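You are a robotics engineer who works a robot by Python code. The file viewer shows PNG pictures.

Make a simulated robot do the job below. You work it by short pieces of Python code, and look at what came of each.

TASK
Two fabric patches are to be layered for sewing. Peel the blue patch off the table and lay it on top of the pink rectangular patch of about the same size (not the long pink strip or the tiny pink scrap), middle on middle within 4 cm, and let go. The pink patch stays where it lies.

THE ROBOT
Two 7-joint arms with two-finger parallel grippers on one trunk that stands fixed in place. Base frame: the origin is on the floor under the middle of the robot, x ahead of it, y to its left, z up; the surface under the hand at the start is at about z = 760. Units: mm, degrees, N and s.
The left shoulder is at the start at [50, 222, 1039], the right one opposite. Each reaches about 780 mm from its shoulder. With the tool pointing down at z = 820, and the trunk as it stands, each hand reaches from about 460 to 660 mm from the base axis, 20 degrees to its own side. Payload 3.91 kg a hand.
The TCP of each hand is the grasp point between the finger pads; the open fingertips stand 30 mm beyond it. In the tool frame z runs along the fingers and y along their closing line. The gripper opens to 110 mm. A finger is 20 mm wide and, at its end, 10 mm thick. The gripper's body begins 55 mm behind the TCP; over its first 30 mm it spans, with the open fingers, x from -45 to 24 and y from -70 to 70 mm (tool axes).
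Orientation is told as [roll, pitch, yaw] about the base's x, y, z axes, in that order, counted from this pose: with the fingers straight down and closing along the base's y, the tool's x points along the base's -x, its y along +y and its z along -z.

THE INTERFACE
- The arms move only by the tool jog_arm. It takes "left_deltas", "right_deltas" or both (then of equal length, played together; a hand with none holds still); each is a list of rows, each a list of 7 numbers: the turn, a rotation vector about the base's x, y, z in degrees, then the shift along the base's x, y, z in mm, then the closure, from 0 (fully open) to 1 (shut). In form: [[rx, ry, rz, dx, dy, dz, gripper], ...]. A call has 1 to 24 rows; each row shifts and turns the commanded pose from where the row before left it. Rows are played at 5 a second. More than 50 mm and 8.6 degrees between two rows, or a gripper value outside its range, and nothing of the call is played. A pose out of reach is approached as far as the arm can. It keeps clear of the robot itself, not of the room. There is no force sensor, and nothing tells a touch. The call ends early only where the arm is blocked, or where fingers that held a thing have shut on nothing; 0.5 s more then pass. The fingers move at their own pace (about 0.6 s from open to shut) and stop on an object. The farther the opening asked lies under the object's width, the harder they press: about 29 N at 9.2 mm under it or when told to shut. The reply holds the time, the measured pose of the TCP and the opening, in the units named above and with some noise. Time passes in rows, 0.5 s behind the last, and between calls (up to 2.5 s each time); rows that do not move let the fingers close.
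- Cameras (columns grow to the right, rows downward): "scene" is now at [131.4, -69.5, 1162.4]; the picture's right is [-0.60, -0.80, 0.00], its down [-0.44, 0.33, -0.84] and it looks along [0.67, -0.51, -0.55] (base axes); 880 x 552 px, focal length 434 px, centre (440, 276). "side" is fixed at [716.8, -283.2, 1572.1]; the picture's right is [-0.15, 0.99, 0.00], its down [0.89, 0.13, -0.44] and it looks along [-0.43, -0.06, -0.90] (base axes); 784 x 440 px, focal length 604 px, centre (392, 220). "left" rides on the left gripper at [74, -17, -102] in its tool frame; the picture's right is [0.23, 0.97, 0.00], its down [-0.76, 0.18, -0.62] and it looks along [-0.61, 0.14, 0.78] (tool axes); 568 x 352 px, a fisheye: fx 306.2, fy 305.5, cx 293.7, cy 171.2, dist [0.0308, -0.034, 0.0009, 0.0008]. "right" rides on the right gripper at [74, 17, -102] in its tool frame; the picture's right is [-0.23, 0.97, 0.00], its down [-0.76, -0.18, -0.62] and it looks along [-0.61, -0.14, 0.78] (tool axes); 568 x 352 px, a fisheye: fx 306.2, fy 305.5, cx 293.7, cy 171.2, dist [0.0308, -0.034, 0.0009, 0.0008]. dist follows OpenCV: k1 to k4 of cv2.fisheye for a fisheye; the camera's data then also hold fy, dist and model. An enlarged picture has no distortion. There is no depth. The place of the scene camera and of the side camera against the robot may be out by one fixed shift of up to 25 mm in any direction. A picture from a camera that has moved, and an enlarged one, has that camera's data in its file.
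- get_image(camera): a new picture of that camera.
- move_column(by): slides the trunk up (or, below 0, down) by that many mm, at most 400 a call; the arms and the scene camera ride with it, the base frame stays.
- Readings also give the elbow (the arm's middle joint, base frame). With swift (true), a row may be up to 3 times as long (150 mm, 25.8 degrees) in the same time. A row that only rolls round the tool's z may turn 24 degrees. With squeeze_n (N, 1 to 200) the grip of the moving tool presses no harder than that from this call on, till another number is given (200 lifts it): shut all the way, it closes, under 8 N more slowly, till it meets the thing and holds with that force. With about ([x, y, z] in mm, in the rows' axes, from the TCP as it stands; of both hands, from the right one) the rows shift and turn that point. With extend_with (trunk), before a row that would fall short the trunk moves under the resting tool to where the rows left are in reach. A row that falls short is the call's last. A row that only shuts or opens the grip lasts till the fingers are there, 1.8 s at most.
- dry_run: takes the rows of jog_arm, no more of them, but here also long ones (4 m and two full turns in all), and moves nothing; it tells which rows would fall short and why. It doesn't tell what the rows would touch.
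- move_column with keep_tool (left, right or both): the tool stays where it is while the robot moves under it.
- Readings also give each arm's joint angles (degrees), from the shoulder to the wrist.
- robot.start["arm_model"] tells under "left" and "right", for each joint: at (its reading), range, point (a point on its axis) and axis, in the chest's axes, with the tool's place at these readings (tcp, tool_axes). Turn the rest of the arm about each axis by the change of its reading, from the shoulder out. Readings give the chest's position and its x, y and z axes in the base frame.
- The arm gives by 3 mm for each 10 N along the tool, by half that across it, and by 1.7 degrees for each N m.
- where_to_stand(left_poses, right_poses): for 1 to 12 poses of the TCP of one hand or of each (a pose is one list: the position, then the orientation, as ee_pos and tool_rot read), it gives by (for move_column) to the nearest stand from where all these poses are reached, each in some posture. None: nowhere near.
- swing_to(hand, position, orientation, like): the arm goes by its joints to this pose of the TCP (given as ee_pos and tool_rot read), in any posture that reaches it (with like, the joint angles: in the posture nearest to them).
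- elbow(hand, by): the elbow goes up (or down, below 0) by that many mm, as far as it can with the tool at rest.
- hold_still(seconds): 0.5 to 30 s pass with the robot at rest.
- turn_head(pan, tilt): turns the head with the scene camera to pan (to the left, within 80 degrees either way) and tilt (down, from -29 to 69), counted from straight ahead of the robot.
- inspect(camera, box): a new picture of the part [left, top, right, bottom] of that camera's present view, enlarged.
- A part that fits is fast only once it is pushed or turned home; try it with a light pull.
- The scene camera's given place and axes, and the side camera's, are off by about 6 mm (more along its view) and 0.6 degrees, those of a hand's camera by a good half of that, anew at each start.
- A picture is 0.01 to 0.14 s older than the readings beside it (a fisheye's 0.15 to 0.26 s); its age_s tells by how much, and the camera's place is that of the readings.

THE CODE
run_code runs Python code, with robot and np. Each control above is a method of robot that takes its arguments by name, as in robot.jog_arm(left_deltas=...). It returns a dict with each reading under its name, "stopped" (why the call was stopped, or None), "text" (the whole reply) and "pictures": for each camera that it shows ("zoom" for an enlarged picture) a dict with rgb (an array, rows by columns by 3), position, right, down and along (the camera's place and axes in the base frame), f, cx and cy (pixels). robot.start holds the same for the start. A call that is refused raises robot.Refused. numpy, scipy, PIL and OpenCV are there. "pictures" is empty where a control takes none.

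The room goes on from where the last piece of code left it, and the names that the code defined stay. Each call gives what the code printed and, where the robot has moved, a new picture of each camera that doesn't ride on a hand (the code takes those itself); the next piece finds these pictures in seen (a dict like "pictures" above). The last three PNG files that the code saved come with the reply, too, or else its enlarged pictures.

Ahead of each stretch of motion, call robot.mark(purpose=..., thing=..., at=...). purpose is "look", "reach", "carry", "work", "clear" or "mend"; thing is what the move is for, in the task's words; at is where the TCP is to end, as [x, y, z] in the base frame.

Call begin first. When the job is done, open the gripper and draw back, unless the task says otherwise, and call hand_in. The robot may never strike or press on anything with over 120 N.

Request:
begin()

```text
The code runs in /workdir/runs/start0.
time: 0.0
left_ee_pos: [399.4, -50.8, 992.0]
left_tool_rot: [0.0, 0.0, 0.0]
left_opening: 109.8
left_joint angles: [102.5, 3.6, -78.2, 82.7, 101.1, -103.8, 81.7]
left_elbow: [335.8, 223.2, 1106.1]
right_ee_pos: [278.2, -328.6, 1034.5]
right_tool_rot: [0.1, 0.0, 0.0]
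right_opening: 110.0
right_joint angles: [7.8, 111.8, 22.3, 123.3, -54.6, 101.3, -140.3]
right_elbow: [50.5, -495.4, 1158.0]
trunk travel left (down, up): [-281.0, 201.0]
chest position: [1.3, 0.2, 1040.2]
chest axes: [[1.0, 0.0, 0.0], [0.0, 1.0, 0.0], [0.0, 0.0, 1.0]]
head pan, tilt: [-37.2, 33.2]
at 0 s; pictures: scene, side
```

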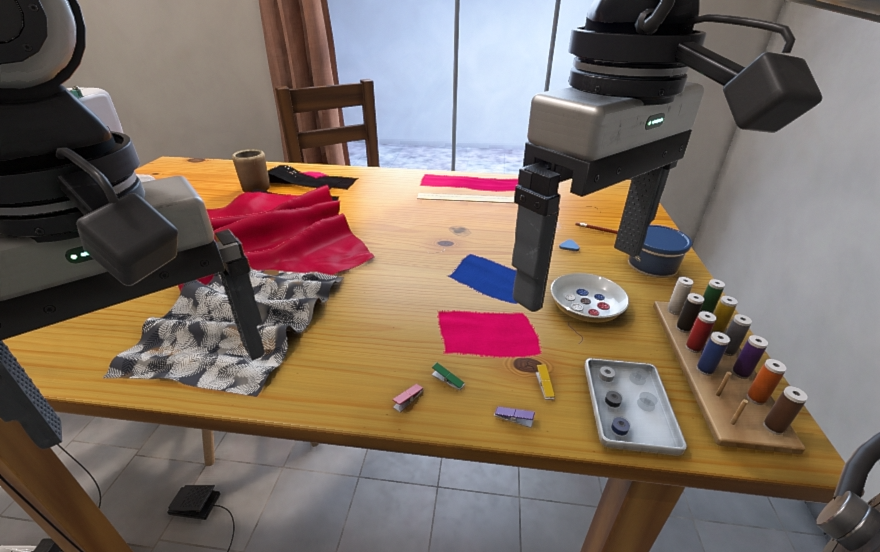

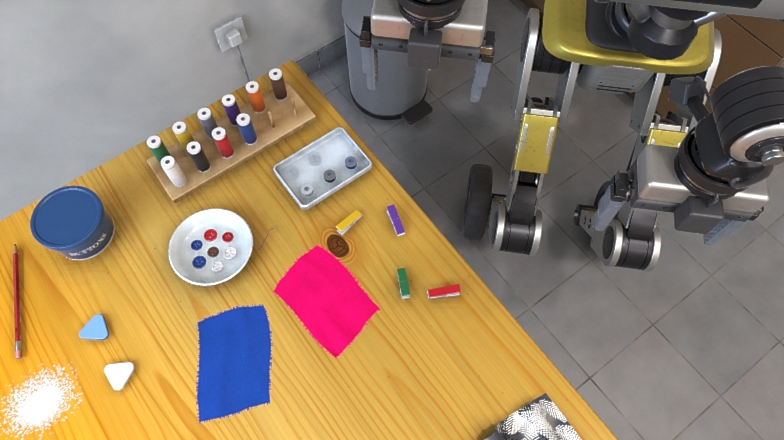

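```python
from PIL import Image
import cv2
S=robot.start
print(S.keys())
P=S['pictures']
for k,v in P.items(): print(k,{a:b for a,b in v.items() if a!='rgb'})
def ray(p,u,v):
    d=np.array(p['along'])+(u-p['cx'])/p['f']*np.array(p['right'])+(v-p['cy'])/p.get('fy',p['f'])*np.array(p['down'])
    return np.array(p['position']),d/np.linalg.norm(d)
def hit(p,u,v,z=760):
    o,d=ray(p,u,v); return o+d*(z-o[2])/d[2]
print(S['arm_model'])
a=robot.inspect(camera='side',box=[170,230,410,430]); Image.fromarray(a['pictures']['zoom']['rgb']).save('a.png')
b=robot.inspect(camera='scene',box=[410,230,570,370]); Image.fromarray(b['pictures']['zoom']['rgb']).save('b.png')
c=robot.get_image(camera='right'); Image.fromarray(c['pictures']['right']['rgb']).save('c.png')
for r in (a,b,c):
  for k,v in r['pictures'].items(): print(k,v['rgb'].shape,{a:b for a,b in v.items() if a!='rgb'})
```

```text
dict_keys(['stopped', 'text', 'time', 'left_ee_pos', 'left_tool_rot', 'left_opening', 'left_joint angles', 'left_elbow', 'right_ee_pos', 'right_tool_rot', 'right_opening', 'right_joint angles', 'right_elbow', 'trunk travel left (down, up)', 'chest position', 'chest axes', 'head pan, tilt', 'pictures', 'arm_model'])
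scene {'position': array([ 131.4,  -69.5, 1162.4]), 'right': array([-0.6049, -0.7963,  0.    ]), 'down': array([-0.4364,  0.3315, -0.8365]), 'along': array([ 0.6661, -0.506 , -0.548 ]), 'f': 434.1, 'cx': 440.0, 'cy': 276.0, 'age_s': 0.053}
right {'position': array([ 203.1, -311. , 1138.8]), 'right': array([0.2283, 0.9737, 0.0012]), 'down': array([ 0.7611, -0.1792,  0.6233]), 'along': array([ 0.6071, -0.1414, -0.7819]), 'f': 306.2, 'cx': 293.7, 'cy': 171.2, 'fy': 305.5, 'dist': array([ 0.0308, -0.034 ,  0.0009,  0.0008]), 'model': 'fisheye', 'age_s': 0.223}
left {'position': array([ 326. ,  -68. , 1091.6]), 'right': array([-0.2288,  0.9734,  0.0016]), 'down': array([0.7621, 0.1781, 0.6224]), 'along': array([ 0.6056,  0.1436, -0.7827]), 'f': 306.2, 'cx': 293.7, 'cy': 171.2, 'fy': 305.5, 'dist': array([ 0.0308, -0.034 ,  0.0009,  0.0008]), 'model': 'fisheye', 'age_s': 0.235}
side {'position': array([ 716.8, -283.2, 1572.1]), 'right': array([-0.1471,  0.9891,  0.    ]), 'down': array([ 0.8901,  0.1324, -0.4362]), 'along': array([-0.4314, -0.0642, -0.8999]), 'f': 604.4, 'cx': 392.0, 'cy': 220.0, 'age_s': 0.117}
{'left': {'at': [102.48, 3.64, -78.23, 82.67, 101.11, -103.81, 81.7], 'range': [[-66.0, 170.0], [-23.0, 147.0], [-147.0, 147.0], [2.0, 144.0], [-164.0, 164.0], [-115.0, 115.0], [-172.0, 172.0]], 'point': [[50.0, 157.8, 0.0], [50.0, 222.2, 0.0], [137.0, 227.9, 19.3], [340.3, 221.6, 68.4], [372.6, 136.8, 94.1], [400.1, -51.4, 140.8], [400.1, -51.4, 85.8]], 'axis': [[0.0, -1.0, 0.0], [-0.2161, 0.0, 0.9764], [-0.9744, -0.0635, -0.2156], [0.2242, -0.2035, -0.9531], [-0.1408, 0.9609, -0.2383], [-0.9895, -0.1449, 0.0004], [0.0004, -0.0004, 1.0]], 'slides': [False, False, False, False, False, False, False], 'tcp': [400.1, -51.3, -49.2], 'tool_axes': [[-1.0, -0.0005, 0.0004], [-0.0005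, 1.0, 0.0004], [-0.0004, 0.0004, -1.0]]}, 'right': {'at': [7.85, 111.76, 22.26, 123.27, -54.58, 101.26, -140.25], 'range': [[-66.0, 170.0], [-23.0, 147.0], [-147.0, 147.0], [2.0, 144.0], [-164.0, 164.0], [-115.0, 115.0], [-172.0, 172.0]], 'point': [[50.0, -157.8, 0.0], [50.0, -222.2, 0.0], [45.5, -305.2, 32.8], [52.3, -495.8, 118.8], [130.5, -452.0, 148.2], [278.2, -329.3, 186.5], [278.2, -329.2, 131.5]], 'axis': [[0.0, -1.0, 0.0], [-0.9906, 0.0, -0.1365], [-0.0506, -0.9287, 0.3672], [-0.4926, 0.3431, 0.7997], [0.7541, 0.6269, 0.1956], [-0.6394, 0.7689, 0.001], [-0.0004, 0.001, -1.0]], 'slides': [False, False, False, False, False, False, False], 'tcp': [278.1, -329.1, -3.5], 'tool_axes': [[-1.0, 0.0, 0.0004], [0.0, 1.0, 0.001], [-0.0004, 0.001, -1.0]]}}
zoom (440, 784, 3) {'position': array([ 716.8, -283.2, 1572.1]), 'right': array([-0.1471,  0.9891,  0.    ]), 'down': array([ 0.8901,  0.1324, -0.4362]), 'along': array([-0.4314, -0.0642, -0.8999]), 'f': 1329.8, 'cx': 616.4, 'cy': -22.0, 'age_s': 0.117}
zoom (552, 880, 3) {'position': array([ 131.4,  -69.5, 1162.4]), 'right': array([-0.6049, -0.7963,  0.    ]), 'down': array([-0.4364,  0.3315, -0.8365]), 'along': array([ 0.6661, -0.506 , -0.548 ]), 'f': 1711.4, 'cx': 242.9, 'cy': 181.4, 'age_s': 0.053}
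right (352, 568, 3) {'position': array([ 203.1, -311. , 1138.8]), 'right': array([0.2283, 0.9737, 0.0012]), 'down': array([ 0.7611, -0.1792,  0.6233]), 'along': array([ 0.6071, -0.1414, -0.7819]), 'f': 306.2, 'cx': 293.7, 'cy': 171.2, 'fy': 305.5, 'dist': array([ 0.0308, -0.034 ,  0.0009,  0.0008]), 'model': 'fisheye', 'age_s': 0.223}
at 0 s; pictures: a.png, b.png, c.png
```

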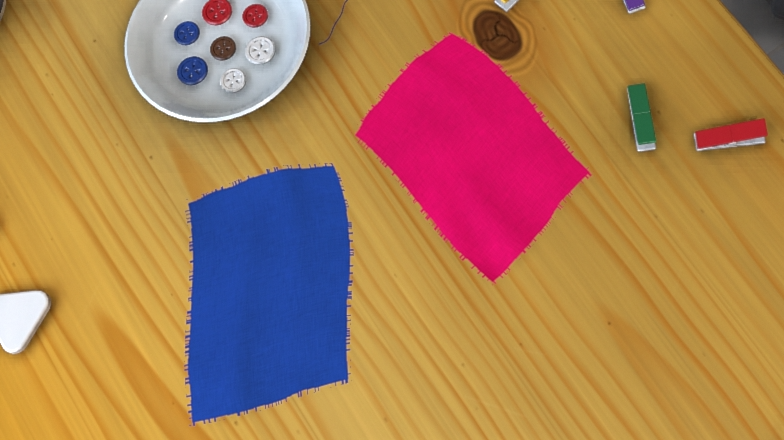

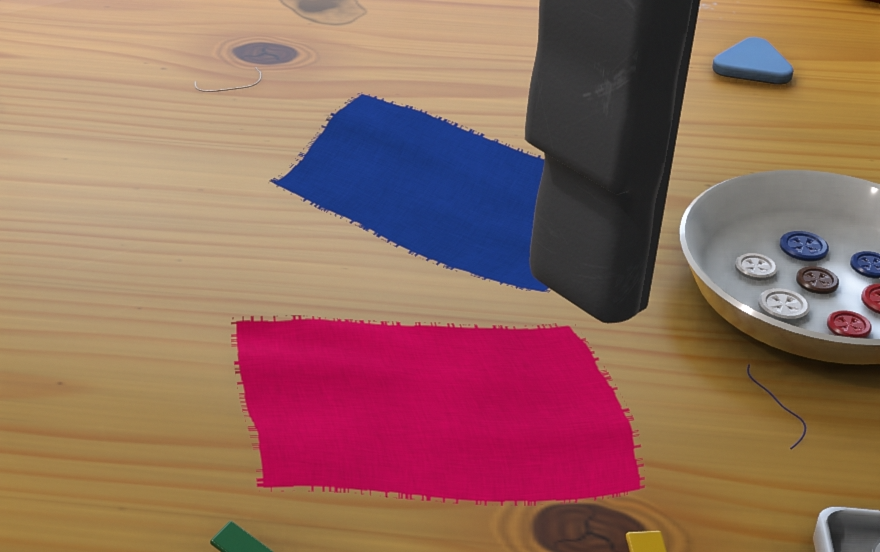

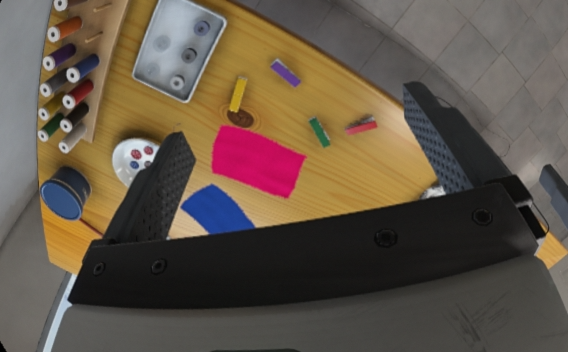

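```python
A=a['pictures']['zoom'];B=b['pictures']['zoom']
d=robot.inspect(camera='right',box=[160,90,340,250]); D=d['pictures']['zoom']; Image.fromarray(D['rgb']).save('d.png')
print({a:b for a,b in D.items() if a!='rgb'})
pinkA=[(451,34),(590,174),(493,281),(357,134)]
pinkB=[(641,489),(262,486),(236,321),(570,326)]
blueA=[(333,166),(347,380),(193,423),(190,204)]
blueB=[None,(273,181),(362,95),None]
def tri(rs):
    M=np.zeros((3,3));v=np.zeros(3)
    for o,d in rs:
        Q=np.eye(3)-np.outer(d,d);M+=Q;v+=Q@o
    x=np.linalg.solve(M,v)
    return x,[round(np.linalg.norm(np.cross(x-o,d)),1) for o,d in rs]
np.set_printoptions(precision=1,suppress=True)
for pa,pb in zip(pinkA+blueA,pinkB+blueB):
    print(hit(A,*pa), None if pb is None else (hit(B,*pb),tri([ray(A,*pa),ray(B,*pb)])))
```

```text
{'position': array([ 203.1, -311. , 1138.8]), 'right': array([0.2283, 0.9737, 0.0012]), 'down': array([ 0.7611, -0.1792,  0.6233]), 'along': array([ 0.6071, -0.1414, -0.7819]), 'f': 899.7, 'cx': 427.9, 'cy': 287.8, 'age_s': 0.223}
[ 384.6 -443.8  760. ] (array([ 388.9, -433.5,  760. ]), (array([ 387.8, -439.6,  759.5]), [np.float64(5.1), np.float64(5.1)]))
[ 466.4 -337.4  760. ] (array([ 467.3, -332.7,  760. ]), (array([ 467.3, -335.5,  759.2]), [np.float64(2.2), np.float64(2.2)]))
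[ 542.1 -385.4  760. ] (array([ 544.7, -380.2,  760. ]), (array([ 543.6, -382.8,  760.4]), [np.float64(2.9), np.float64(2.9)]))
[ 462.1 -489.5  760. ] (array([ 465.5, -479.4,  760. ]), (array([ 464.9, -485.5,  759.4]), [np.float64(4.8), np.float64(4.8)]))
[ 485.2 -499.6  760. ] None
[ 612.5 -459.9  760. ] (array([ 613. , -451.5,  760. ]), (array([ 614.1, -457. ,  758.5]), [np.float64(3.7), np.float64(3.7)]))
[ 649.5 -543.2  760. ] (array([ 645.4, -529.5,  760. ]), (array([ 651.4, -540.6,  754.9]), [np.float64(4.6), np.float64(4.6)]))
[ 522.6 -582.4  760. ] None
at 0 s; pictures: d.png
```

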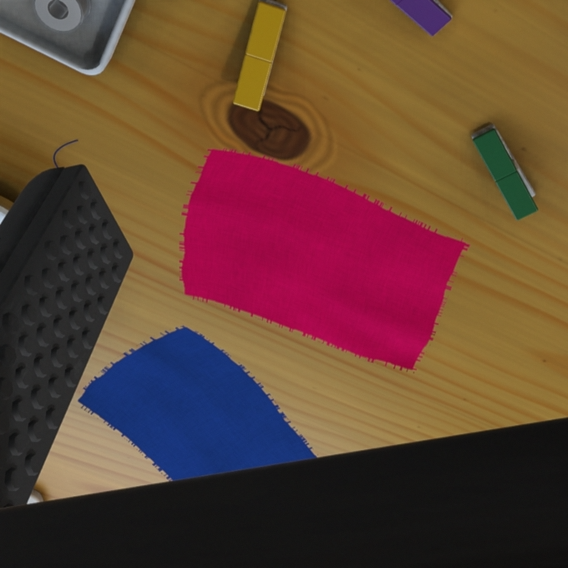

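```python
pinkD=[(210,150),(467,244),(414,369),(185,294)]
blueD=[(184,326),None,None,(80,401)]
for pa,pb,pd in zip(pinkA+blueA,pinkB+blueB,pinkD+blueD):
    if pd is None: continue
    print(hit(D,*pd), tri([ray(A,*pa),ray(D,*pd)]), None if pb is None else tri([ray(B,*pb),ray(D,*pd)]))
e=robot.inspect(camera='side',box=[180,295,290,430]); Image.fromarray(e['pictures']['zoom']['rgb']).save('e.png')
f=robot.inspect(camera='scene',box=[440,245,540,310]); Image.fromarray(f['pictures']['zoom']['rgb']).save('f.png')
```

```text
[ 390.9 -462.   760. ] (array([ 386.4, -449.6,  770.4]), [np.float64(7.9), np.float64(7.9)]) (array([ 421.7, -483.9,  704. ]), [np.float64(2.8), np.float64(2.8)])
[ 473.6 -353.1  760. ] (array([ 468.2, -344.6,  767.4]), [np.float64(7.7), np.float64(7.7)]) (array([ 499.5, -357.4,  722.5]), [np.float64(0.7), np.float64(0.7)])
[ 554.  -401.1  760. ] (array([ 543.6, -391.2,  771. ]), [np.float64(7.1), np.float64(7.1)]) (array([ 586.3, -410.1,  722.2]), [np.float64(2.0), np.float64(2.0)])
[ 471.3 -508.5  760. ] (array([ 463.2, -494.2,  771.6]), [np.float64(7.6), np.float64(7.6)]) (array([ 513.6, -539.2,  701.2]), [np.float64(0.6), np.float64(0.6)])
[ 492.6 -518.   760. ] (array([ 485.4, -504.6,  769.4]), [np.float64(7.5), np.float64(7.5)]) None
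[ 533.8 -601.8  760. ] (array([ 522.8, -584.6,  772.3]), [np.float64(6.7), np.float64(6.7)]) None
at 0 s; pictures: e.png, f.png
```

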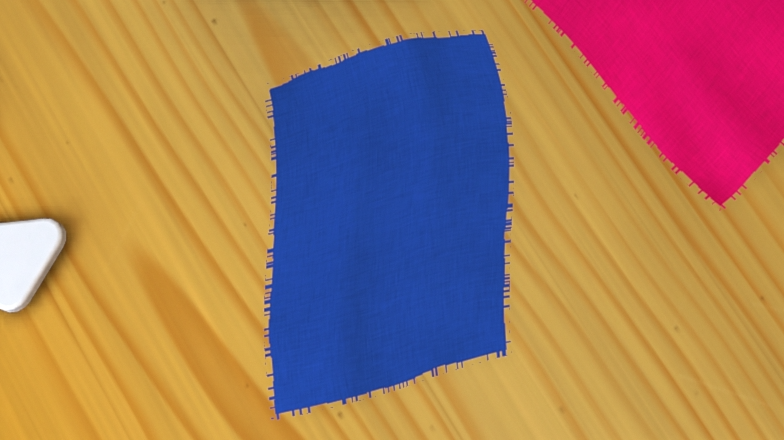

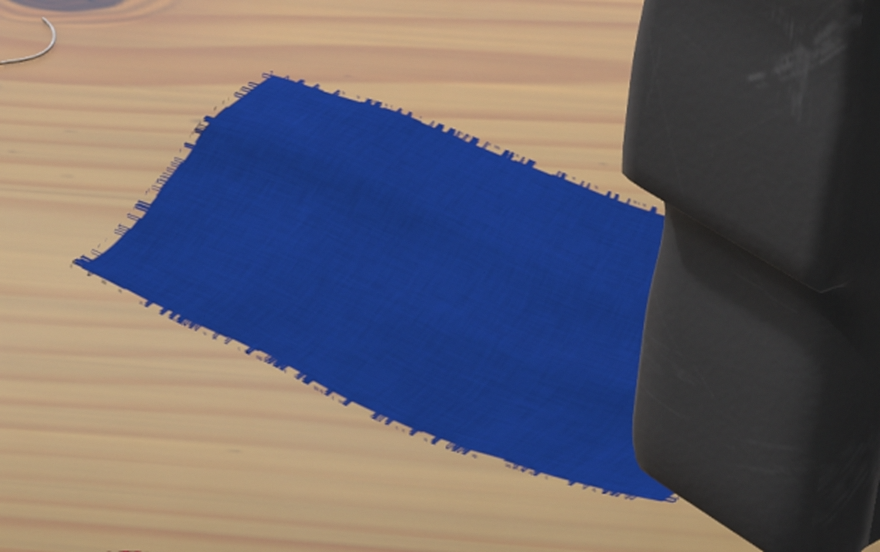

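```python
from scipy.spatial.transform import Rotation as R
R0=np.diag([-1.,1,-1])
def toolR(rpy): return R.from_euler('xyz',rpy,degrees=True).as_matrix()@R0
def proj(p,X):
    q=np.array(X)-p['position']; z=q@p['along']
    return np.array([p['cx']+p['f']*(q@p['right'])/z, p['cy']+p.get('fy',p['f'])*(q@p['down'])/z])
def tips(rd,h):
    Rm=toolR(rd[h+'_tool_rot']);t=np.array(rd[h+'_ee_pos']);o=rd[h+'_opening']/2
    return [[t+Rm@np.array([x,s*(o+y),30]) for x,y in[(-10,0),(10,0),(10,10),(-10,10)]] for s in (1,-1)]
def draw(p,rd,name,hands=('left','right')):
    im=p['rgb'].copy()
    for h in hands:
      for poly in tips(rd,h):
        cv2.polylines(im,[np.int32([proj(p,X) for X in poly])],True,(0,255,0),1)
    Image.fromarray(im).save(name)
g1=robot.inspect(camera='scene',box=[490,200,680,320])['pictures']['zoom'];draw(g1,S,'g1.png')
g2=robot.inspect(camera='side',box=[345,20,505,115])['pictures']['zoom'];draw(g2,S,'g2.png')
g3=robot.inspect(camera='scene',box=[0,280,300,470])['pictures']['zoom'];draw(g3,S,'g3.png')
```

```text
at 0 s; pictures: g1.png, g2.png, g3.png
```

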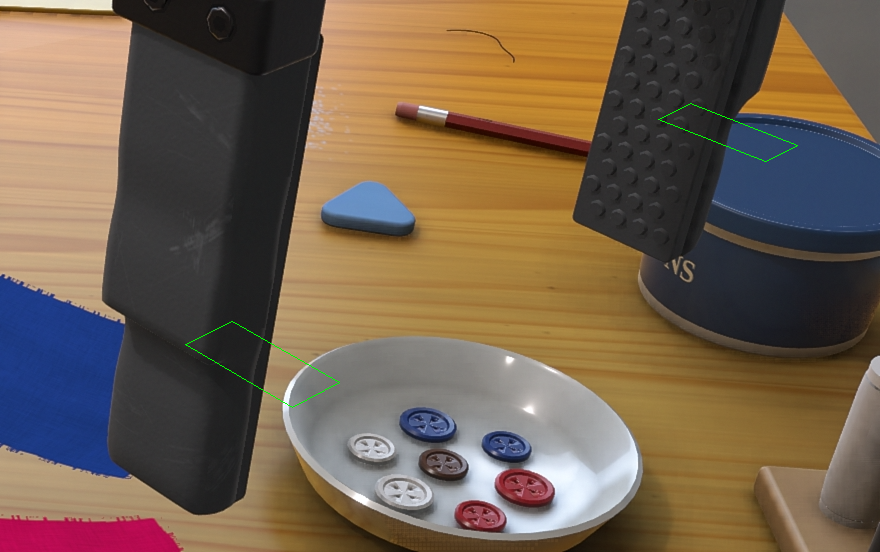

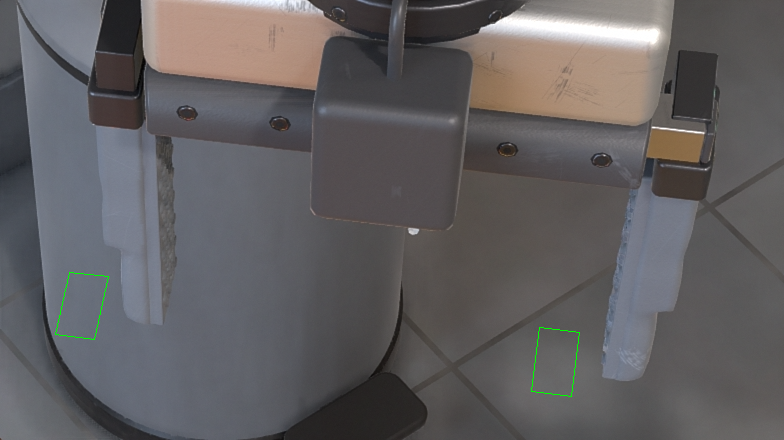

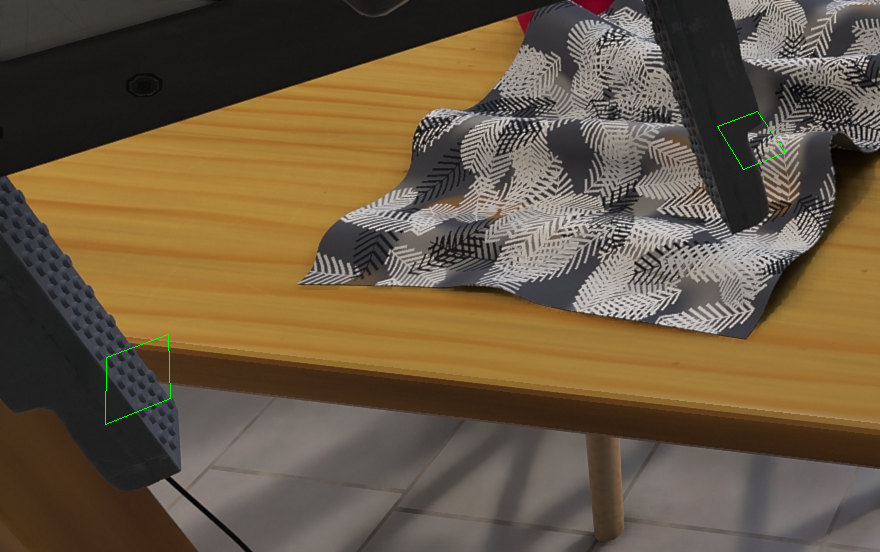

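```python
Image.fromarray(P['left']['rgb']).resize((1136,704)).save('l.png')
g4=robot.inspect(camera='side',box=[570,170,760,260])['pictures']['zoom'];draw(g4,S,'g4.png')
g5=robot.inspect(camera='right',box=[120,40,480,260])['pictures']['zoom'];draw(g5,S,'g5.png',hands=('right',))
```

```text
at 0 s; pictures: l.png, g4.png, g5.png
```

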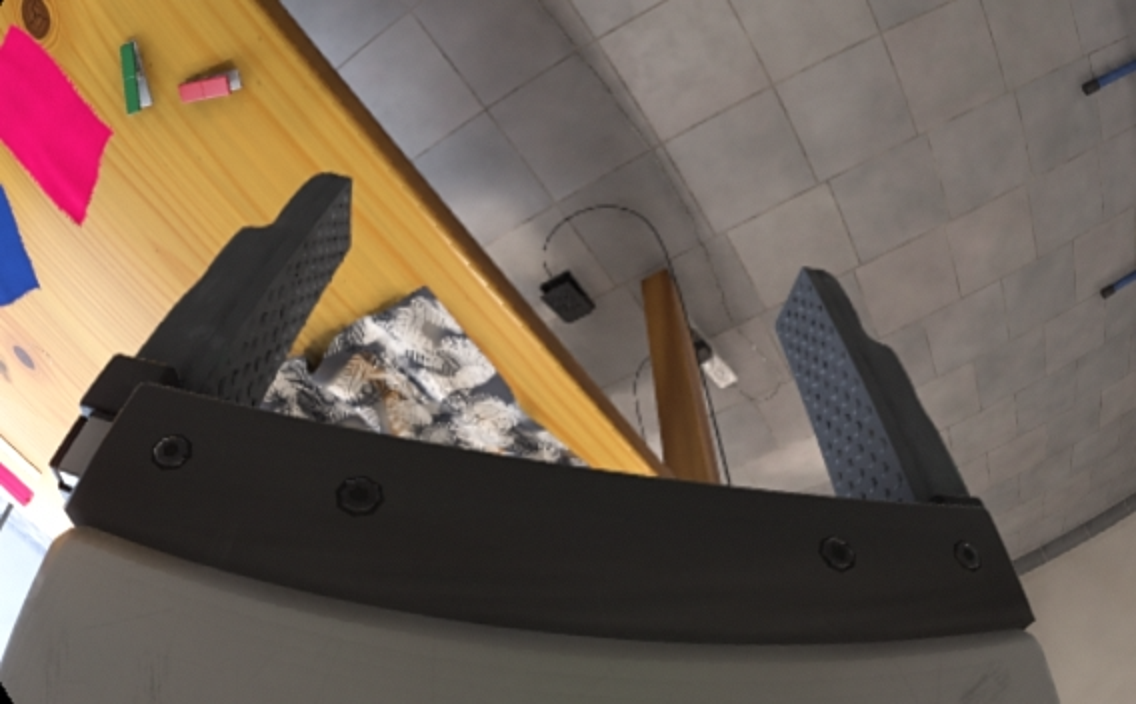

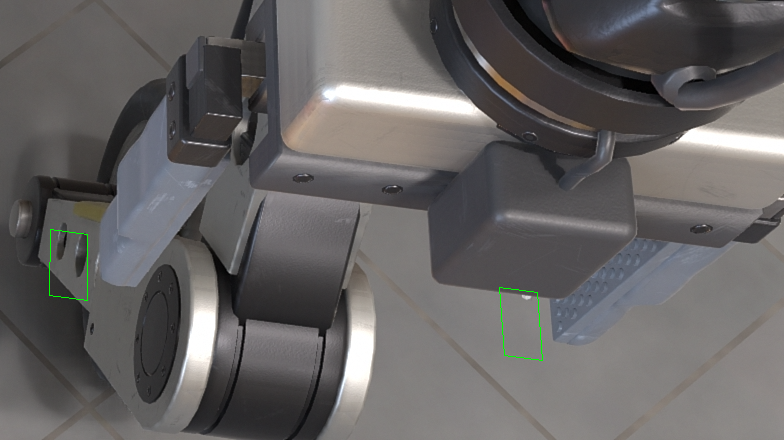

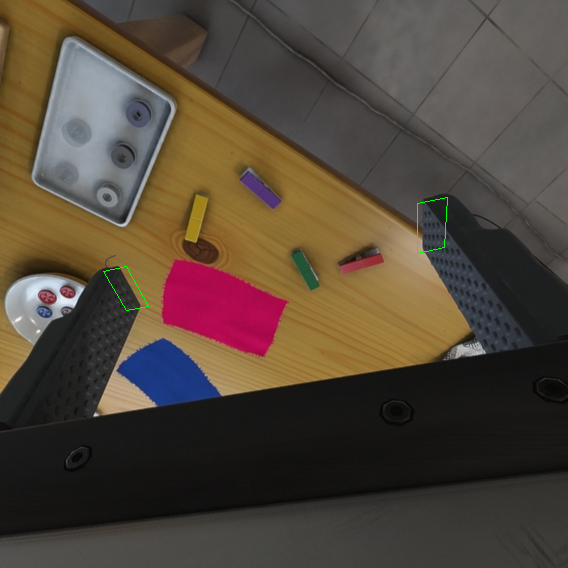

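```python
from scipy.optimize import least_squares
def projc(p,X,dt=np.zeros(3),dr=np.zeros(3),shift=np.zeros(3)):
    M=np.array([p['right'],p['down'],p['along']])
    q=M@(np.array(X)-p['position']-shift)-dt
    q=R.from_rotvec(np.radians(dr)).as_matrix().T@q
    x,y=q[0]/q[2],q[1]/q[2]
    if p.get('model')=='fisheye':
        r=np.hypot(q[0],q[1]);th=np.arctan2(r,q[2]);k=p['dist']
        td=th*(1+k[0]*th**2+k[1]*th**4+k[2]*th**6+k[3]*th**8);x,y=q[0]/r*td,q[1]/r*td
    return np.array([p['cx']+p['f']*x,p['cy']+p.get('fy',p['f'])*y])
def tip(rd,h,s,bx,out=0):
    Rm=toolR(rd[h+'_tool_rot']);t=np.array(rd[h+'_ee_pos']);o=rd[h+'_opening']/2
    return t+Rm@np.array([-bx*10,s*(o+out),30])
L=P['left']
known=[('scene',g1,tip(S,'right',1,-1),(245,496),4),('scene',g1,tip(S,'right',-1,1),(573,220),4),('scene',g1,tip(S,'right',-1,-1),(668,262),4),
('scene',g3,tip(S,'left',1,-1),(181,470),3),('scene',g3,tip(S,'left',1,1),(178,405),3),('scene',g3,tip(S,'left',-1,-1),(732,233),3),
('side',g2,tip(S,'right',-1,1),(163,324),3),('side',g2,tip(S,'right',1,1),(603,378),3),
('side',g4,tip(S,'left',-1,1),(135,287),3),('side',g4,tip(S,'left',1,1),(554,342),3),
('right',g5,tip(S,'right',-1,-1),(119,266),2),('right',g5,tip(S,'right',-1,1),(140,307),2),('right',g5,tip(S,'right',1,-1),(423,197),2),('right',g5,tip(S,'right',1,1),(423,248),2),
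('left',L,tip(S,'left',-1,-1),(175.5,88.5),1.5),('left',L,tip(S,'left',-1,1),(175.5,123),1.5),('left',L,tip(S,'left',1,-1),(402,133),1.5),('left',L,tip(S,'left',1,1),(387.5,161),1.5)]
obs=[]
for i,(pa,pb,pd) in enumerate(zip(pinkA+blueA,pinkB+blueB,pinkD+blueD)):
    obs.append(('side',A,i,pa,2))
    if pb: obs.append(('scene',B,i,pb,3))
    if pd: obs.append(('right',D,i,pd,2))
obs+=[('left',L,0,(6,12.5),1.2),('left',L,1,(56.5,65.5),1.2),('left',L,2,(40.5,112.5),1.2),('left',L,5,(19.5,143.5),1.2)]
cams=['scene','side','right','left']
def unpack(x):
    C={c:(x[3+6*i:6+6*i],x[6+6*i:9+6*i],x[:3] if i<2 else np.zeros(3)) for i,c in enumerate(cams)}
    return C,x[27],x[28:].reshape(-1,3)
def res(x):
    C,z,X=unpack(x);r=[x[:3]/15]
    for i,c in enumerate(cams):
        k=1 if i<2 else .55
        r+=[C[c][0]/(np.array([3,3,5])*k),C[c][1]/(.4*k)]
    for c,p,W,uv,s in known: r.append((projc(p,W,*C[c])-uv)/s)
    for c,p,i,uv,s in obs: r.append((projc(p,X[i],*C[c])-uv)/s)
    r.append((X[:,2]-z)/1.5); r.append([(z-761)/15])
    return np.concatenate(r)
x0=np.concatenate([np.zeros(27),[760],np.ravel([hit(A,*p) for p in pinkA+blueA])])
so=least_squares(res,x0);C,zt,X=unpack(so.x)
print(so.cost,C,zt,X,sep='\n');print(np.sqrt(np.diag(np.linalg.inv(so.jac.T@so.jac)))[27:34]);print(so.fun)
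```

```text
27.049879955061904
{'scene': (array([  0.6,  -1.8, -10.5]), array([-0.3,  0.2,  0.2]), array([  0.8, -10.9,  15.9])), 'side': (array([-1.5,  3. ,  4.9]), array([-0.8, -0.4, -0.2]), array([  0.8, -10.9,  15.9])), 'right': (array([ 0.6, -0.4,  6.4]), array([-0.2, -0. ,  0.1]), array([0., 0., 0.])), 'left': (array([ 1.6, -0.1,  4.4]), array([0.1, 0. , 0.3]), array([0., 0., 0.]))}
758.6749166679438
[[ 395.2 -461.2  757.4]
 [ 477.2 -353.4  758.4]
 [ 555.1 -401.2  760.3]
 [ 473.9 -507.3  758.7]
 [ 496.5 -517.5  757.8]
 [ 626.  -476.6  759.9]
 [ 663.3 -561.1  758.2]
 [ 535.8 -600.4  758.8]]
[1.7 1.  1.3 1.8 1.1 1.  1.8]
[ 0.1 -0.7  1.1  0.2 -0.6 -2.1 -0.8  0.4  0.6 -0.5  1.   1.  -2.  -0.9
 -0.6  0.4 -0.2  2.3 -1.  -0.   0.7  1.  -0.1  1.6  0.3  0.1  1.3  0.9
  0.3 -0.6 -0.5  0.6  0.2  0.2 -0.5  0.2 -0.2 -1.5  0.3  0.8  0.3 -1.6
  0.1  1.3 -0.4 -0.6  0.2 -0.  -1.1  0.9 -0.7 -0.3  0.2 -0.4  0.8  1.
 -1.   0.3  0.6 -0.3 -0.6 -0.7  1.5  0.2 -0.2  0.2 -0.7  0.4  0.2 -0.1
 -0.2 -0.1  0.1  0.   0.3 -0.   0.6 -0.1  0.9 -0.4  0.  -0.2 -0.1 -0.1
 -0.   0.1 -0.1  0.  -0.5  0.1  0.5 -0.3  0.2  0.2  0.6  0.  -0.2 -0.1
 -0.4  0.2  0.2 -0.3 -0.  -0.4 -0.7 -0.  -0.1 -0.1 -0.2  0.5 -0.1 -0.9
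 -0.2  1.1 -0.  -0.6  0.8 -0.3  0.1 -0.2]
at 0 s; pictures: none, as the robot has not moved
```

```python
pk=X[:4].copy();bl=X[4:].copy()
pc=pk.mean(0);bc=bl.mean(0)
ub=(bl[1]+bl[2]-bl[0]-bl[3]);ub[2]=0;ub/=np.linalg.norm(ub)
up=(pk[1]+pk[2]-pk[0]-pk[3]);up[2]=0;up/=np.linalg.norm(up)
yb=np.degrees(np.arctan2(ub[1],ub[0]));yp=np.degrees(np.arctan2(up[1],up[0]));print(pc,bc,yb,yp)
def Rr(rpy): return R.from_euler('xyz',rpy,degrees=True)
def rows_from(p0,r0,way):
    rows=[];p=np.array(p0,float);r=r0
    for q,s,g in way:
        rows.append([*map(float,(s*r.inv()).as_rotvec(degrees=True)),*map(float,np.array(q)-p),float(g)]);p=np.array(q,float);r=s
    return rows
cp=np.array(S['right_ee_pos']);cr=Rr(S['right_tool_rot'])
def tcp_for(xy,z,th,yaw):
    # place of the TCP for the fingertips' middle over xy and their lowest edge at z
    r=Rr([0,-th,yaw]);ax=r.apply([0,0,-1])
    t=np.array([xy[0],xy[1],z+10*np.sin(np.radians(abs(th)))])
    return t-30*ax,r
for off in (-47,-25,0):
  for th in (0,8,12,16,20,25,30):
    q,r=tcp_for(bc+ub*off,757,th,yb)
    dr=robot.dry_run(right_deltas=rows_from(cp,cr,[(q+[0,0,50],r,.6),(q,r,.6)]))
    print(off,th,q,dr['text'][:330].replace('\n',' | '))
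```

```text
[ 475.3 -430.8  758.7] [ 580.4 -538.9  758.7] 17.34630439028107 52.65321418403826
-47 0 [ 535.5 -552.9  787. ] right hand would fall short: row 1, 2 (row 1: joint 7 at its end (1 is at the shoulder); short by 196.0 mm and 9.0 degrees; the last pose is in reach with the trunk moved by -50.0 mm; with extend_with the robot looks for a place from which the rows are in reach)
-47 8 [ 531.6 -554.2  788.1] right hand would fall short: row 1, 2 (row 1: joint 7 at its end (1 is at the shoulder); short by 194.0 mm and 9.0 degrees; another posture of the arm reaches the last pose; with extend_with the robot looks for a place from which the rows are in reach)
-47 12 [ 529.6 -554.8  788.4] right hand would fall short: row 1, 2 (row 1: joint 7 at its end (1 is at the shoulder); short by 193.0 mm and 10.0 degrees; another posture of the arm reaches the last pose; with extend_with the robot looks for a place from which the rows are in reach)
-47 16 [ 527.6 -555.4  788.6] right hand would fall short: row 1, 2 (row 1: joint 7 at its end (1 is at the shoulder); short by 193.0 mm and 12.0 degrees; another posture of the arm reaches the last pose; with extend_with the robot looks for a place from which the rows are in reach)
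-47 20 [ 525.7 -556.   788.6] right hand would fall short: row 1, 2 (row 1: joint 7 at its end (1 is at the shoulder); short by 192.0 mm and 13.0 degrees; another posture of the arm reaches the last pose; with extend_with the robot looks for a place from which the rows are in reach)
-47 25 [ 523.4 -556.7  788.4] right hand would fall short: row 1, 2 (row 1: joint 7 at its end (1 is at the shoulder); short by 192.0 mm and 14.0 degrees; another posture of the arm reaches the last pose; with extend_with the robot looks for a place from which the rows are in reach)
-47 30 [ 521.2 -557.4  788. ] right hand would fall short: row 1, 2 (row 1: joint 7 at its end (1 is at the shoulder); short by 191.0 mm and 17.0 degrees; another posture of the arm reaches the last pose; with extend_with the robot looks for a place from which the rows are in reach)
-25 0 [ 556.5 -546.4  787. ] right hand would fall short: row 1, 2 (row 1: joint 7 at its end (1 is at the shoulder); short by 199.0 mm and 9.0 degrees; no clear posture reaches the last pose from here; it does with the tool turned by [-29.0, -9.0, 0.0] degrees about the base axes; with extend_with the robot looks for a place from which the rows are in reac
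-25 8 [ 552.6 -547.6  788.1] right hand would fall short: row 1, 2 (row 1: joint 1, 7 at its end (1 is at the shoulder); short by 192.0 mm and 9.0 degrees; another posture of the arm reaches the last pose; with extend_with the robot looks for a place from which the rows are in reach)
-25 12 [ 550.6 -548.2  788.4] right hand would fall short: row 1, 2 (row 1: joint 7 at its end (1 is at the shoulder); short by 197.0 mm and 10.0 degrees; another posture of the arm reaches the last pose; with extend_with the robot looks for a place from which the rows are in reach)
-25 16 [ 548.6 -548.8  788.6] right hand would fall short: row 1, 2 (row 1: joint 7 at its end (1 is at the shoulder); short by 198.0 mm and 12.0 degrees; another posture of the arm reaches the last pose; with extend_with the robot looks for a place from which the rows are in reach)
-25 20 [ 546.7 -549.4  788.6] right hand would fall short: row 1, 2 (row 1: joint 7 at its end (1 is at the shoulder); short by 197.0 mm and 13.0 degrees; another posture of the arm reaches the last pose; with extend_with the robot looks for a place from which the rows are in reach)
-25 25 [ 544.4 -550.2  788.4] right hand would fall short: row 1, 2 (row 1: joint 7 at its end (1 is at the shoulder); short by 197.0 mm and 14.0 degrees; another posture of the arm reaches the last pose; with extend_with the robot looks for a place from which the rows are in reach)
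-25 30 [ 542.2 -550.9  788. ] right hand would fall short: row 1, 2 (row 1: joint 7 at its end (1 is at the shoulder); short by 196.0 mm and 17.0 degrees; another posture of the arm reaches the last pose; with extend_with the robot looks for a place from which the rows are in reach)
0 0 [ 580.4 -538.9  787. ] right hand would fall short: row 1, 2 (row 1: joint 7 at its end (1 is at the shoulder); short by 207.0 mm and 9.0 degrees; no clear posture reaches the last pose from here; it does with the tool turned by [-14.0, -27.0, 0.0] degrees about the base axes; with extend_with the robot looks for a place from which the rows are in rea
0 8 [ 576.4 -540.2  788.1] right hand would fall short: row 1, 2 (row 1: joint 1, 7 at its end (1 is at the shoulder); short by 198.0 mm and 9.0 degrees; no clear posture reaches the last pose from here; it does with the tool turned by [-28.0, -9.0, -4.0] degrees about the base axes; with extend_with the robot looks for a place from which the rows are in 
0 12 [ 574.5 -540.8  788.4] right hand would fall short: row 1, 2 (row 1: joint 1, 7 at its end (1 is at the shoulder); short by 197.0 mm and 10.0 degrees; no clear posture reaches the last pose from here; it does with the tool turned by [-28.0, -9.0, -6.0] degrees about the base axes; with extend_with the robot looks for a place from which the rows are in
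0 16 [ 572.5 -541.4  788.6] right hand would fall short: row 1, 2 (row 1: joint 7 at its end (1 is at the shoulder); short by 203.0 mm and 11.0 degrees; another posture of the arm reaches the last pose; with extend_with the robot looks for a place from which the rows are in reach)
0 20 [ 570.6 -542.   788.6] right hand would fall short: row 1, 2 (row 1: joint 7 at its end (1 is at the shoulder); short by 202.0 mm and 13.0 degrees; another posture of the arm reaches the last pose; with extend_with the robot looks for a place from which the rows are in reach)
0 25 [ 568.3 -542.7  788.4] right hand would fall short: row 1, 2 (row 1: joint 7 at its end (1 is at the shoulder); short by 200.0 mm and 14.0 degrees; another posture of the arm reaches the last pose; with extend_with the robot looks for a place from which the rows are in reach)
0 30 [ 566.1 -543.4  788. ] right hand would fall short: row 1, 2 (row 1: joint 7 at its end (1 is at the shoulder); short by 200.0 mm and 16.0 degrees; another posture of the arm reaches the last pose; with extend_with the robot looks for a place from which the rows are in reach)
at 0 s; pictures: scene, side
```

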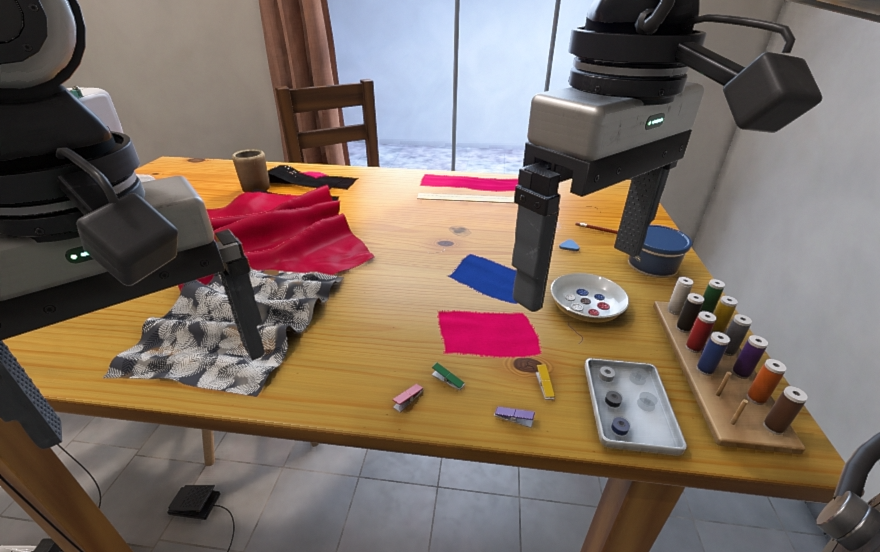

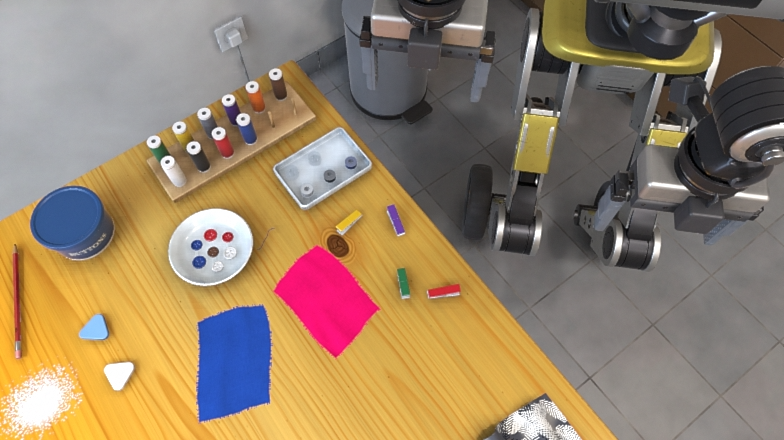

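```python
AM=S['arm_model']['right'];q0=np.array(AM['at']);rng=np.array(AM['range'])
def fk(q,chest=np.array(S['chest position'])):
    T=np.eye(4);el=None
    for i in range(7):
        Rm=R.from_rotvec(np.array(AM['axis'][i])*np.radians(q[i]-q0[i])).as_matrix();p=np.array(AM['point'][i])
        if i==3: el=T[:3,:3]@p+T[:3,3]+chest
        Ti=np.eye(4);Ti[:3,:3]=Rm;Ti[:3,3]=p-Rm@p;T=T@Ti
    return T[:3,:3]@AM['tcp']+T[:3,3]+chest,T[:3,:3]@np.array(AM['tool_axes']).T,el
def ik(p,r,qs,chest=np.array(S['chest position'])):
    def f(q):
        t,M,_=fk(q,chest)
        return np.concatenate([t-p,3*R.from_matrix(M@(r.as_matrix()@R0).T).as_rotvec(degrees=True),.01*(q-qs)])
    s=least_squares(f,np.clip(qs,rng[:,0]+1,rng[:,1]-1),bounds=(rng[:,0],rng[:,1]));return s.x,np.linalg.norm(s.fun[:6])
vb=np.array([-ub[1],ub[0],0]);vp=np.array([-up[1],up[0],0])
for name,ou,ov,dy,ths in [('short edge, along',-45,0,-90,(8,12,16,20)),('long edge',0,28,-90,(8,12,16,20)),('short edge across',-47,0,-180,(-8,-12,-16,-20)),('middle',0,0,-90,(16,20,25))]:
  for th in ths:
    q,r=tcp_for(bc+ub*ou+vb*ov,757,th,yb+dy);q2,r2=tcp_for(pc+up*ou+vp*ov,762,th,yp+dy)
    dr=robot.dry_run(right_deltas=rows_from(cp,cr,[(q+[0,0,50],r,.6),(q,r,.6),(q+[0,0,120],r,1),(q2+[0,0,120],r2,1),(q2,r2,1)]))
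    j,e=ik(q,r,q0)
    print(name,th,j,round(e,1),fk(j)[2],dr['text'][:260].replace('\n',' | '))
```

```text
short edge, along 8 [  65.5   44.8  -38.5   37.3 -133.6   90.4 -124.8] 0.0 [ 257.9 -423.   963.2] right hand would fall short: row 1, 2, 3 (row 1: joint 1 at its end (1 is at the shoulder); short by 5.0 mm and 1.0 degrees; another posture of the arm reaches the last pose; with extend_with the robot looks for a place from which the rows are in reach)
short edge, along 12 [  61.6   46.4  -37.1   44.9 -136.2   90.6 -120.8] 0.0 [ 247.1 -429.2  952.5] right hand would fall short: row 2 (row 2: joint 1, 2 at its end (1 is at the shoulder); short by 31.0 mm and 0.0 degrees; another posture of the arm reaches the last pose; with extend_with the robot looks for a place from which the rows are in reach)
short edge, along 16 [  58.4   47.5  -36.2   50.9 -139.    90.4 -117.4] 0.0 [ 238.5 -433.3  944. ] right hand would fall short: row 2 (row 2: joint 1, 2 at its end (1 is at the shoulder); short by 15.0 mm and 0.0 degrees; another posture of the arm reaches the last pose; with extend_with the robot looks for a place from which the rows are in reach)
short edge, along 20 [  55.7   48.2  -35.6   56.  -142.2   90.2 -114.3] 0.0 [ 231.4 -436.2  936.9] every row is in reach
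long edge 8 [ -66.   147.     3.5   55.   -27.6   46.6 -121.3] 28.9 [ 288.1 -383.1 1123.7] right hand would fall short: row 1, 2, 3 (row 1: joint 1, 2 at its end (1 is at the shoulder); short by 19.0 mm and 3.0 degrees; another posture of the arm reaches the last pose; with extend_with the robot looks for a place from which the rows are in reach)
long edge 12 [ -66.   147.     5.4   56.3  -34.8   45.5 -115.8] 24.0 [ 288.4 -382.5 1123.9] right hand would fall short: row 1, 2, 3 (row 1: joint 1, 2 at its end (1 is at the shoulder); short by 11.0 mm and 2.0 degrees; another posture of the arm reaches the last pose; with extend_with the robot looks for a place from which the rows are in reach)
long edge 16 [ -66.   147.     7.3   57.9  -42.6   44.6 -109.8] 19.8 [ 288.7 -382.  1124.1] right hand would fall short: row 1, 2, 3 (row 1: joint 1, 2 at its end (1 is at the shoulder); short by 4.0 mm and 1.0 degrees; another posture of the arm reaches the last pose; with extend_with the robot looks for a place from which the rows are in reach)
long edge 20 [ -66.   147.     9.    59.8  -50.8   44.  -103.1] 16.4 [ 288.9 -381.5 1124.4] right hand would fall short: row 2 (row 2: joint 1, 2 at its end (1 is at the shoulder); short by 40.0 mm and 0.0 degrees; another posture of the arm reaches the last pose; with extend_with the robot looks for a place from which the rows are in reach)
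short edge across -8 [  63.6   46.1  -28.4   34.1 -129.3   89.8  -41.5] 0.0 [ 250.  -429.9  961.1] right hand would fall short: row 1, 2, 3 (row 1: joint 1 at its end (1 is at the shoulder); short by 6.0 mm and 2.0 degrees; another posture of the arm reaches the last pose; with extend_with the robot looks for a place from which the rows are in reach)
short edge across -12 [  58.3   48.6  -24.4   40.6 -126.5   88.6  -40.2] 0.0 [ 233.7 -439.8  949.2] right hand would fall short: row 2 (row 2: joint 1 at its end (1 is at the shoulder); short by 37.0 mm and 0.0 degrees; another posture of the arm reaches the last pose; with extend_with the robot looks for a place from which the rows are in reach)
short edge across -16 [  53.5   50.7  -21.1   45.7 -123.1   86.6  -39.3] 0.0 [ 218.4 -447.9  940. ] right hand would fall short: row 2 (row 2: joint 1 at its end (1 is at the shoulder); short by 17.0 mm and 0.0 degrees; another posture of the arm reaches the last pose; with extend_with the robot looks for a place from which the rows are in reach)
short edge across -20 [  48.9   52.7  -18.3   49.8 -119.5   83.9  -38.8] 0.0 [ 203.6 -454.9  932.7] right hand would fall short: row 2 (row 2: joint 1 at its end (1 is at the shoulder); short by 4.0 mm and 0.0 degrees; another posture of the arm reaches the last pose; with extend_with the robot looks for a place from which the rows are in reach)
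middle 16 [ -66.   147.     2.9   55.9  -36.7   41.7 -115.1] 30.7 [ 288.  -383.2 1123.7] right hand would fall short: row 1, 2, 3 (row 1: joint 1, 2 at its end (1 is at the shoulder); short by 19.0 mm and 3.0 degrees; another posture of the arm reaches the last pose; with extend_with the robot looks for a place from which the rows are in reach)
middle 20 [ -66.   147.     4.6   57.5  -44.7   40.7 -108.7] 26.7 [ 288.2 -382.7 1123.9] right hand would fall short: row 1, 2, 3 (row 1: joint 1, 2 at its end (1 is at the shoulder); short by 12.0 mm and 2.0 degrees; another posture of the arm reaches the last pose; with extend_with the robot looks for a place from which the rows are in reach)
middle 25 [-66.  147.    6.6  59.9 -55.4  40.1 -99.9] 23.0 [ 288.6 -382.2 1124.1] right hand would fall short: row 1, 2, 3 (row 1: joint 1, 2 at its end (1 is at the shoulder); short by 5.0 mm and 1.0 degrees; another posture of the arm reaches the last pose; with extend_with the robot looks for a place from which the rows are in reach)
at 0 s; pictures: scene, side
```

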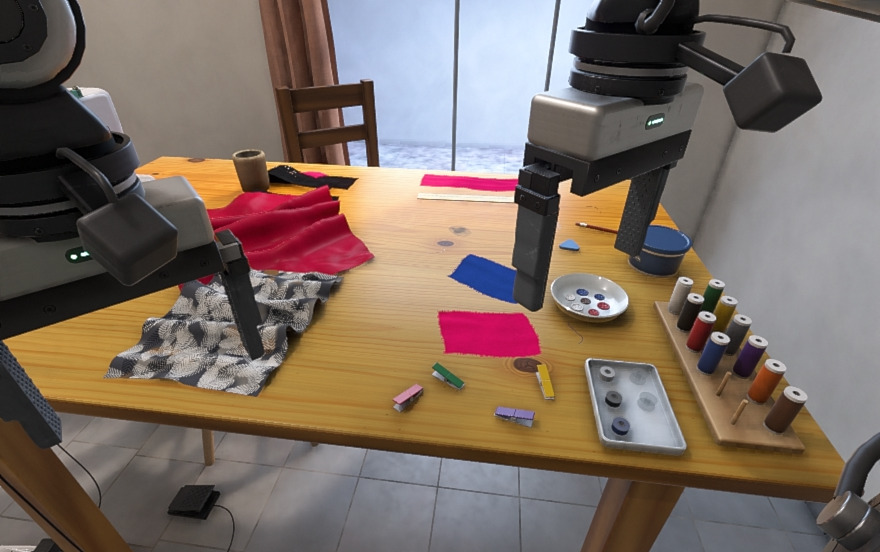

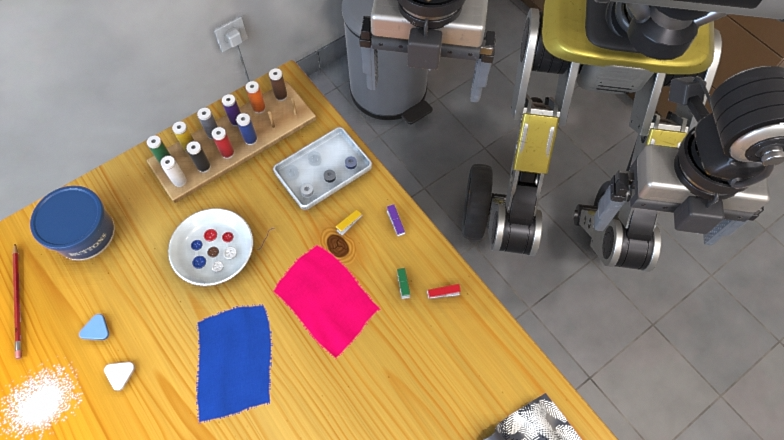

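```python
TH=-9
qg,rg=tcp_for(bc+ub*-45,757,TH,yb-180);qpre=qg+[0,0,70]
qp,rp=tcp_for(pc+up*-45,762,TH,yp-180)
print(qg,rg.as_euler('xyz',degrees=True))
for seed in ([61,47,-26,37,-128,89,-41],[45,58,0,40,-115,85,-45],[40,65,20,40,-100,80,-50],[60,60,10,40,-125,90,-50]):
    j,e=ik(qpre,rg,np.array(seed,float));jg,_=ik(qg,rg,j);jp,e2=ik(qp,rp,jg)
    print('pre',j,round(e,1),'grasp',jg,'place',jp,round(e2,1),fk(jp)[2])
    for t in np.linspace(0,1,6):
        p_,M,el=fk(q0+(j-q0)*t);print('   ',p_,M[:,2].round(2),el)
def cray(c,p,u,v):
    dt,dr,sh=C[c];M=np.array([p['right'],p['down'],p['along']])
    d=np.array([(u-p['cx'])/p['f'],(v-p['cy'])/p.get('fy',p['f']),1])
    d=M.T@R.from_rotvec(np.radians(dr)).apply(d)
    return p['position']+sh+M.T@dt,d/np.linalg.norm(d)
def chit(c,p,u,v,z=760):
    o,d=cray(c,p,u,v);return o+d*(z-o[2])/d[2]
print('bowl',chit('side',P['side'],211,247,785),chit('side',P['side'],211,285,785),'corner',chit('side',P['side'],291,61),'wall',chit('side',P['side'],300,73,0),chit('side',P['side'],345,52,0))
```

```text
[ 533.  -553.7  788.2] [   0.     9.  -162.7]
pre [  70.1   47.7  -28.1   37.8 -130.6   98.   -40. ] 0.0 grasp [  62.8   46.2  -27.1   35.  -129.3   89.5  -41.5] place [  33.3   64.   -21.5   82.2 -106.7   94.8  -49.6] 0.0 [ 142.1 -486.3  935.8]
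    [ 279.4 -328.9 1036.7] [-0.  0. -1.] [  53.6 -495.6 1159. ]
    [ 346.3 -422.5 1055.3] [ 0.3  0.1 -0.9] [  52.1 -515.3 1094.4]
    [ 394.4 -514.8 1027.7] [ 0.4  0.1 -0.9] [  78.5 -519.  1034.9]
    [ 441.2 -569.6  963.8] [ 0.4  0.2 -0.9] [ 127.6 -506.4  992.3]
    [ 490.3 -576.9  896.7] [ 0.3  0.1 -0.9] [ 189.6 -478.1  975.1]
    [ 533.  -553.7  858.2] [ 0.1  0.1 -1. ] [ 252.  -436.   986.4]
pre [  68.9   46.   -21.5   37.8 -136.5   99.4  -41.4] 0.0 grasp [  61.7   44.5  -20.4   35.  -135.3   90.9  -42.8] place [  29.6   57.9  -10.8   82.2 -114.4  100.9  -51.9] 0.0 [ 148.2 -472.1  909.7]
    [ 279.4 -328.9 1036.7] [-0.  0. -1.] [  53.6 -495.6 1159. ]
    [ 347.6 -424.9 1059.5] [ 0.3  0.1 -0.9] [  52.7 -515.6 1093.1]
    [ 394.7 -521.  1035.2] [ 0.4  0.1 -0.9] [  79.8 -518.8 1032.3]
    [ 440.1 -578.6  971.2] [ 0.4  0.1 -0.9] [ 129.8 -505.1  988.7]
    [ 489.2 -584.3  901. ] [ 0.3  0.1 -0.9] [ 192.7 -475.3  970.7]
    [ 533.  -553.7  858.2] [ 0.1  0.1 -1. ] [ 255.8 -431.1  981.4]
pre [  68.6   45.4  -19.5   37.8 -138.4   99.8  -41.8] 0.0 grasp [  61.5   44.   -18.3   35.  -137.2   91.3  -43.2] place [  29.1   55.9   -8.    82.2 -116.8  102.8  -52.8] 0.0 [ 150.7 -467.   902.2]
    [ 279.4 -328.9 1036.7] [-0.  0. -1.] [  53.6 -495.6 1159. ]
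    [ 348.  -425.7 1060.9] [ 0.3  0.1 -0.9] [  52.9 -515.6 1092.6]
    [ 394.7 -523.1 1037.6] [ 0.5  0.1 -0.9] [  80.3 -518.7 1031.5]
    [ 439.7 -581.5  973.5] [ 0.5  0.1 -0.9] [ 130.6 -504.7  987.6]
    [ 488.8 -586.6  902.3] [ 0.3  0.1 -0.9] [ 193.8 -474.3  969.4]
    [ 533.  -553.7  858.2] [ 0.1  0.1 -1. ] [ 257.1 -429.4  979.9]
pre [  67.9   43.6  -13.4   37.8 -144.2  101.   -43.4] 0.0 grasp [  60.8   42.2  -12.    34.9 -143.1   92.5  -44.7] place [  28.4   50.5   -0.9   82.2 -124.   107.7  -55.8] 0.0 [ 159.  -451.3  882.8]
    [ 279.4 -328.9 1036.7] [-0.  0. -1.] [  53.6 -495.6 1159. ]
    [ 349.2 -428.2 1065.3] [ 0.3  0.1 -0.9] [  53.4 -515.9 1091.2]
    [ 394.6 -529.5 1045.1] [ 0.5  0.1 -0.9] [  81.7 -518.5 1028.8]
    [ 438.1 -590.6  980.4] [ 0.5  0.1 -0.9] [ 133.1 -503.3  984. ]
    [ 487.4 -594.   906.1] [ 0.3  0.1 -0.9] [ 197.2 -471.2  965.3]
    [ 533.  -553.7  858.2] [ 0.1  0.1 -1. ] [ 261.1 -424.   975.9]
bowl [ 431.6 -604.9  785. ] [ 486.9 -588.9  785. ] corner [  67.7 -575.1  760. ] wall [-489.9 -793.4    0. ] [-597.5 -664.4    0. ]
at 0 s; pictures: none, as the robot has not moved
```

```python
robot.mark(purpose='reach',thing='blue patch',at=[float(v) for v in qg])
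rd=robot.swing_to(hand='right',position=[float(v) for v in qpre],orientation=[float(v) for v in rg.as_euler('xyz',degrees=True)],like=[70.1,47.7,-28.1,37.8,-130.6,98,-40])
print(rd['text'])
h1=robot.get_image(camera='right')['pictures']['right'];Image.fromarray(h1['rgb']).resize((1136,704),Image.LANCZOS).save('h1.png')
h2=robot.inspect(camera='right',box=[140,20,440,260])['pictures']['zoom'];Image.fromarray(h2['rgb']).save('h2.png')
h3=robot.inspect(camera='scene',box=[420,200,620,325])['pictures']['zoom'];Image.fromarray(h3['rgb']).save('h3.png')
```

```text
time: 2.9
left_ee_pos: [399.5, -50.7, 991.9]
left_tool_rot: [0.0, 0.0, 0.0]
left_opening: 109.8
left_joint angles: [102.3, 3.6, -78.0, 82.7, 100.9, -104.0, 81.7]
left_elbow: [339.9, 219.4, 1106.8]
right_ee_pos: [533.4, -554.2, 858.7]
right_tool_rot: [0.0, 8.9, -162.5]
right_opening: 110.0
right_joint angles: [71.2, 47.9, -30.6, 37.1, -129.0, 97.4, -39.9]
right_elbow: [251.6, -436.2, 991.9]
trunk travel left (down, up): [-281.0, 201.0]
chest position: [1.4, 0.3, 1040.0]
chest axes: [[1.0, 0.0, -0.0001], [0.0, 1.0, -0.0001], [0.0001, 0.0001, 1.0]]
head pan, tilt: [-37.2, 33.2]
at 3 s; pictures: scene, side, h1.png, h2.png, h3.png
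```

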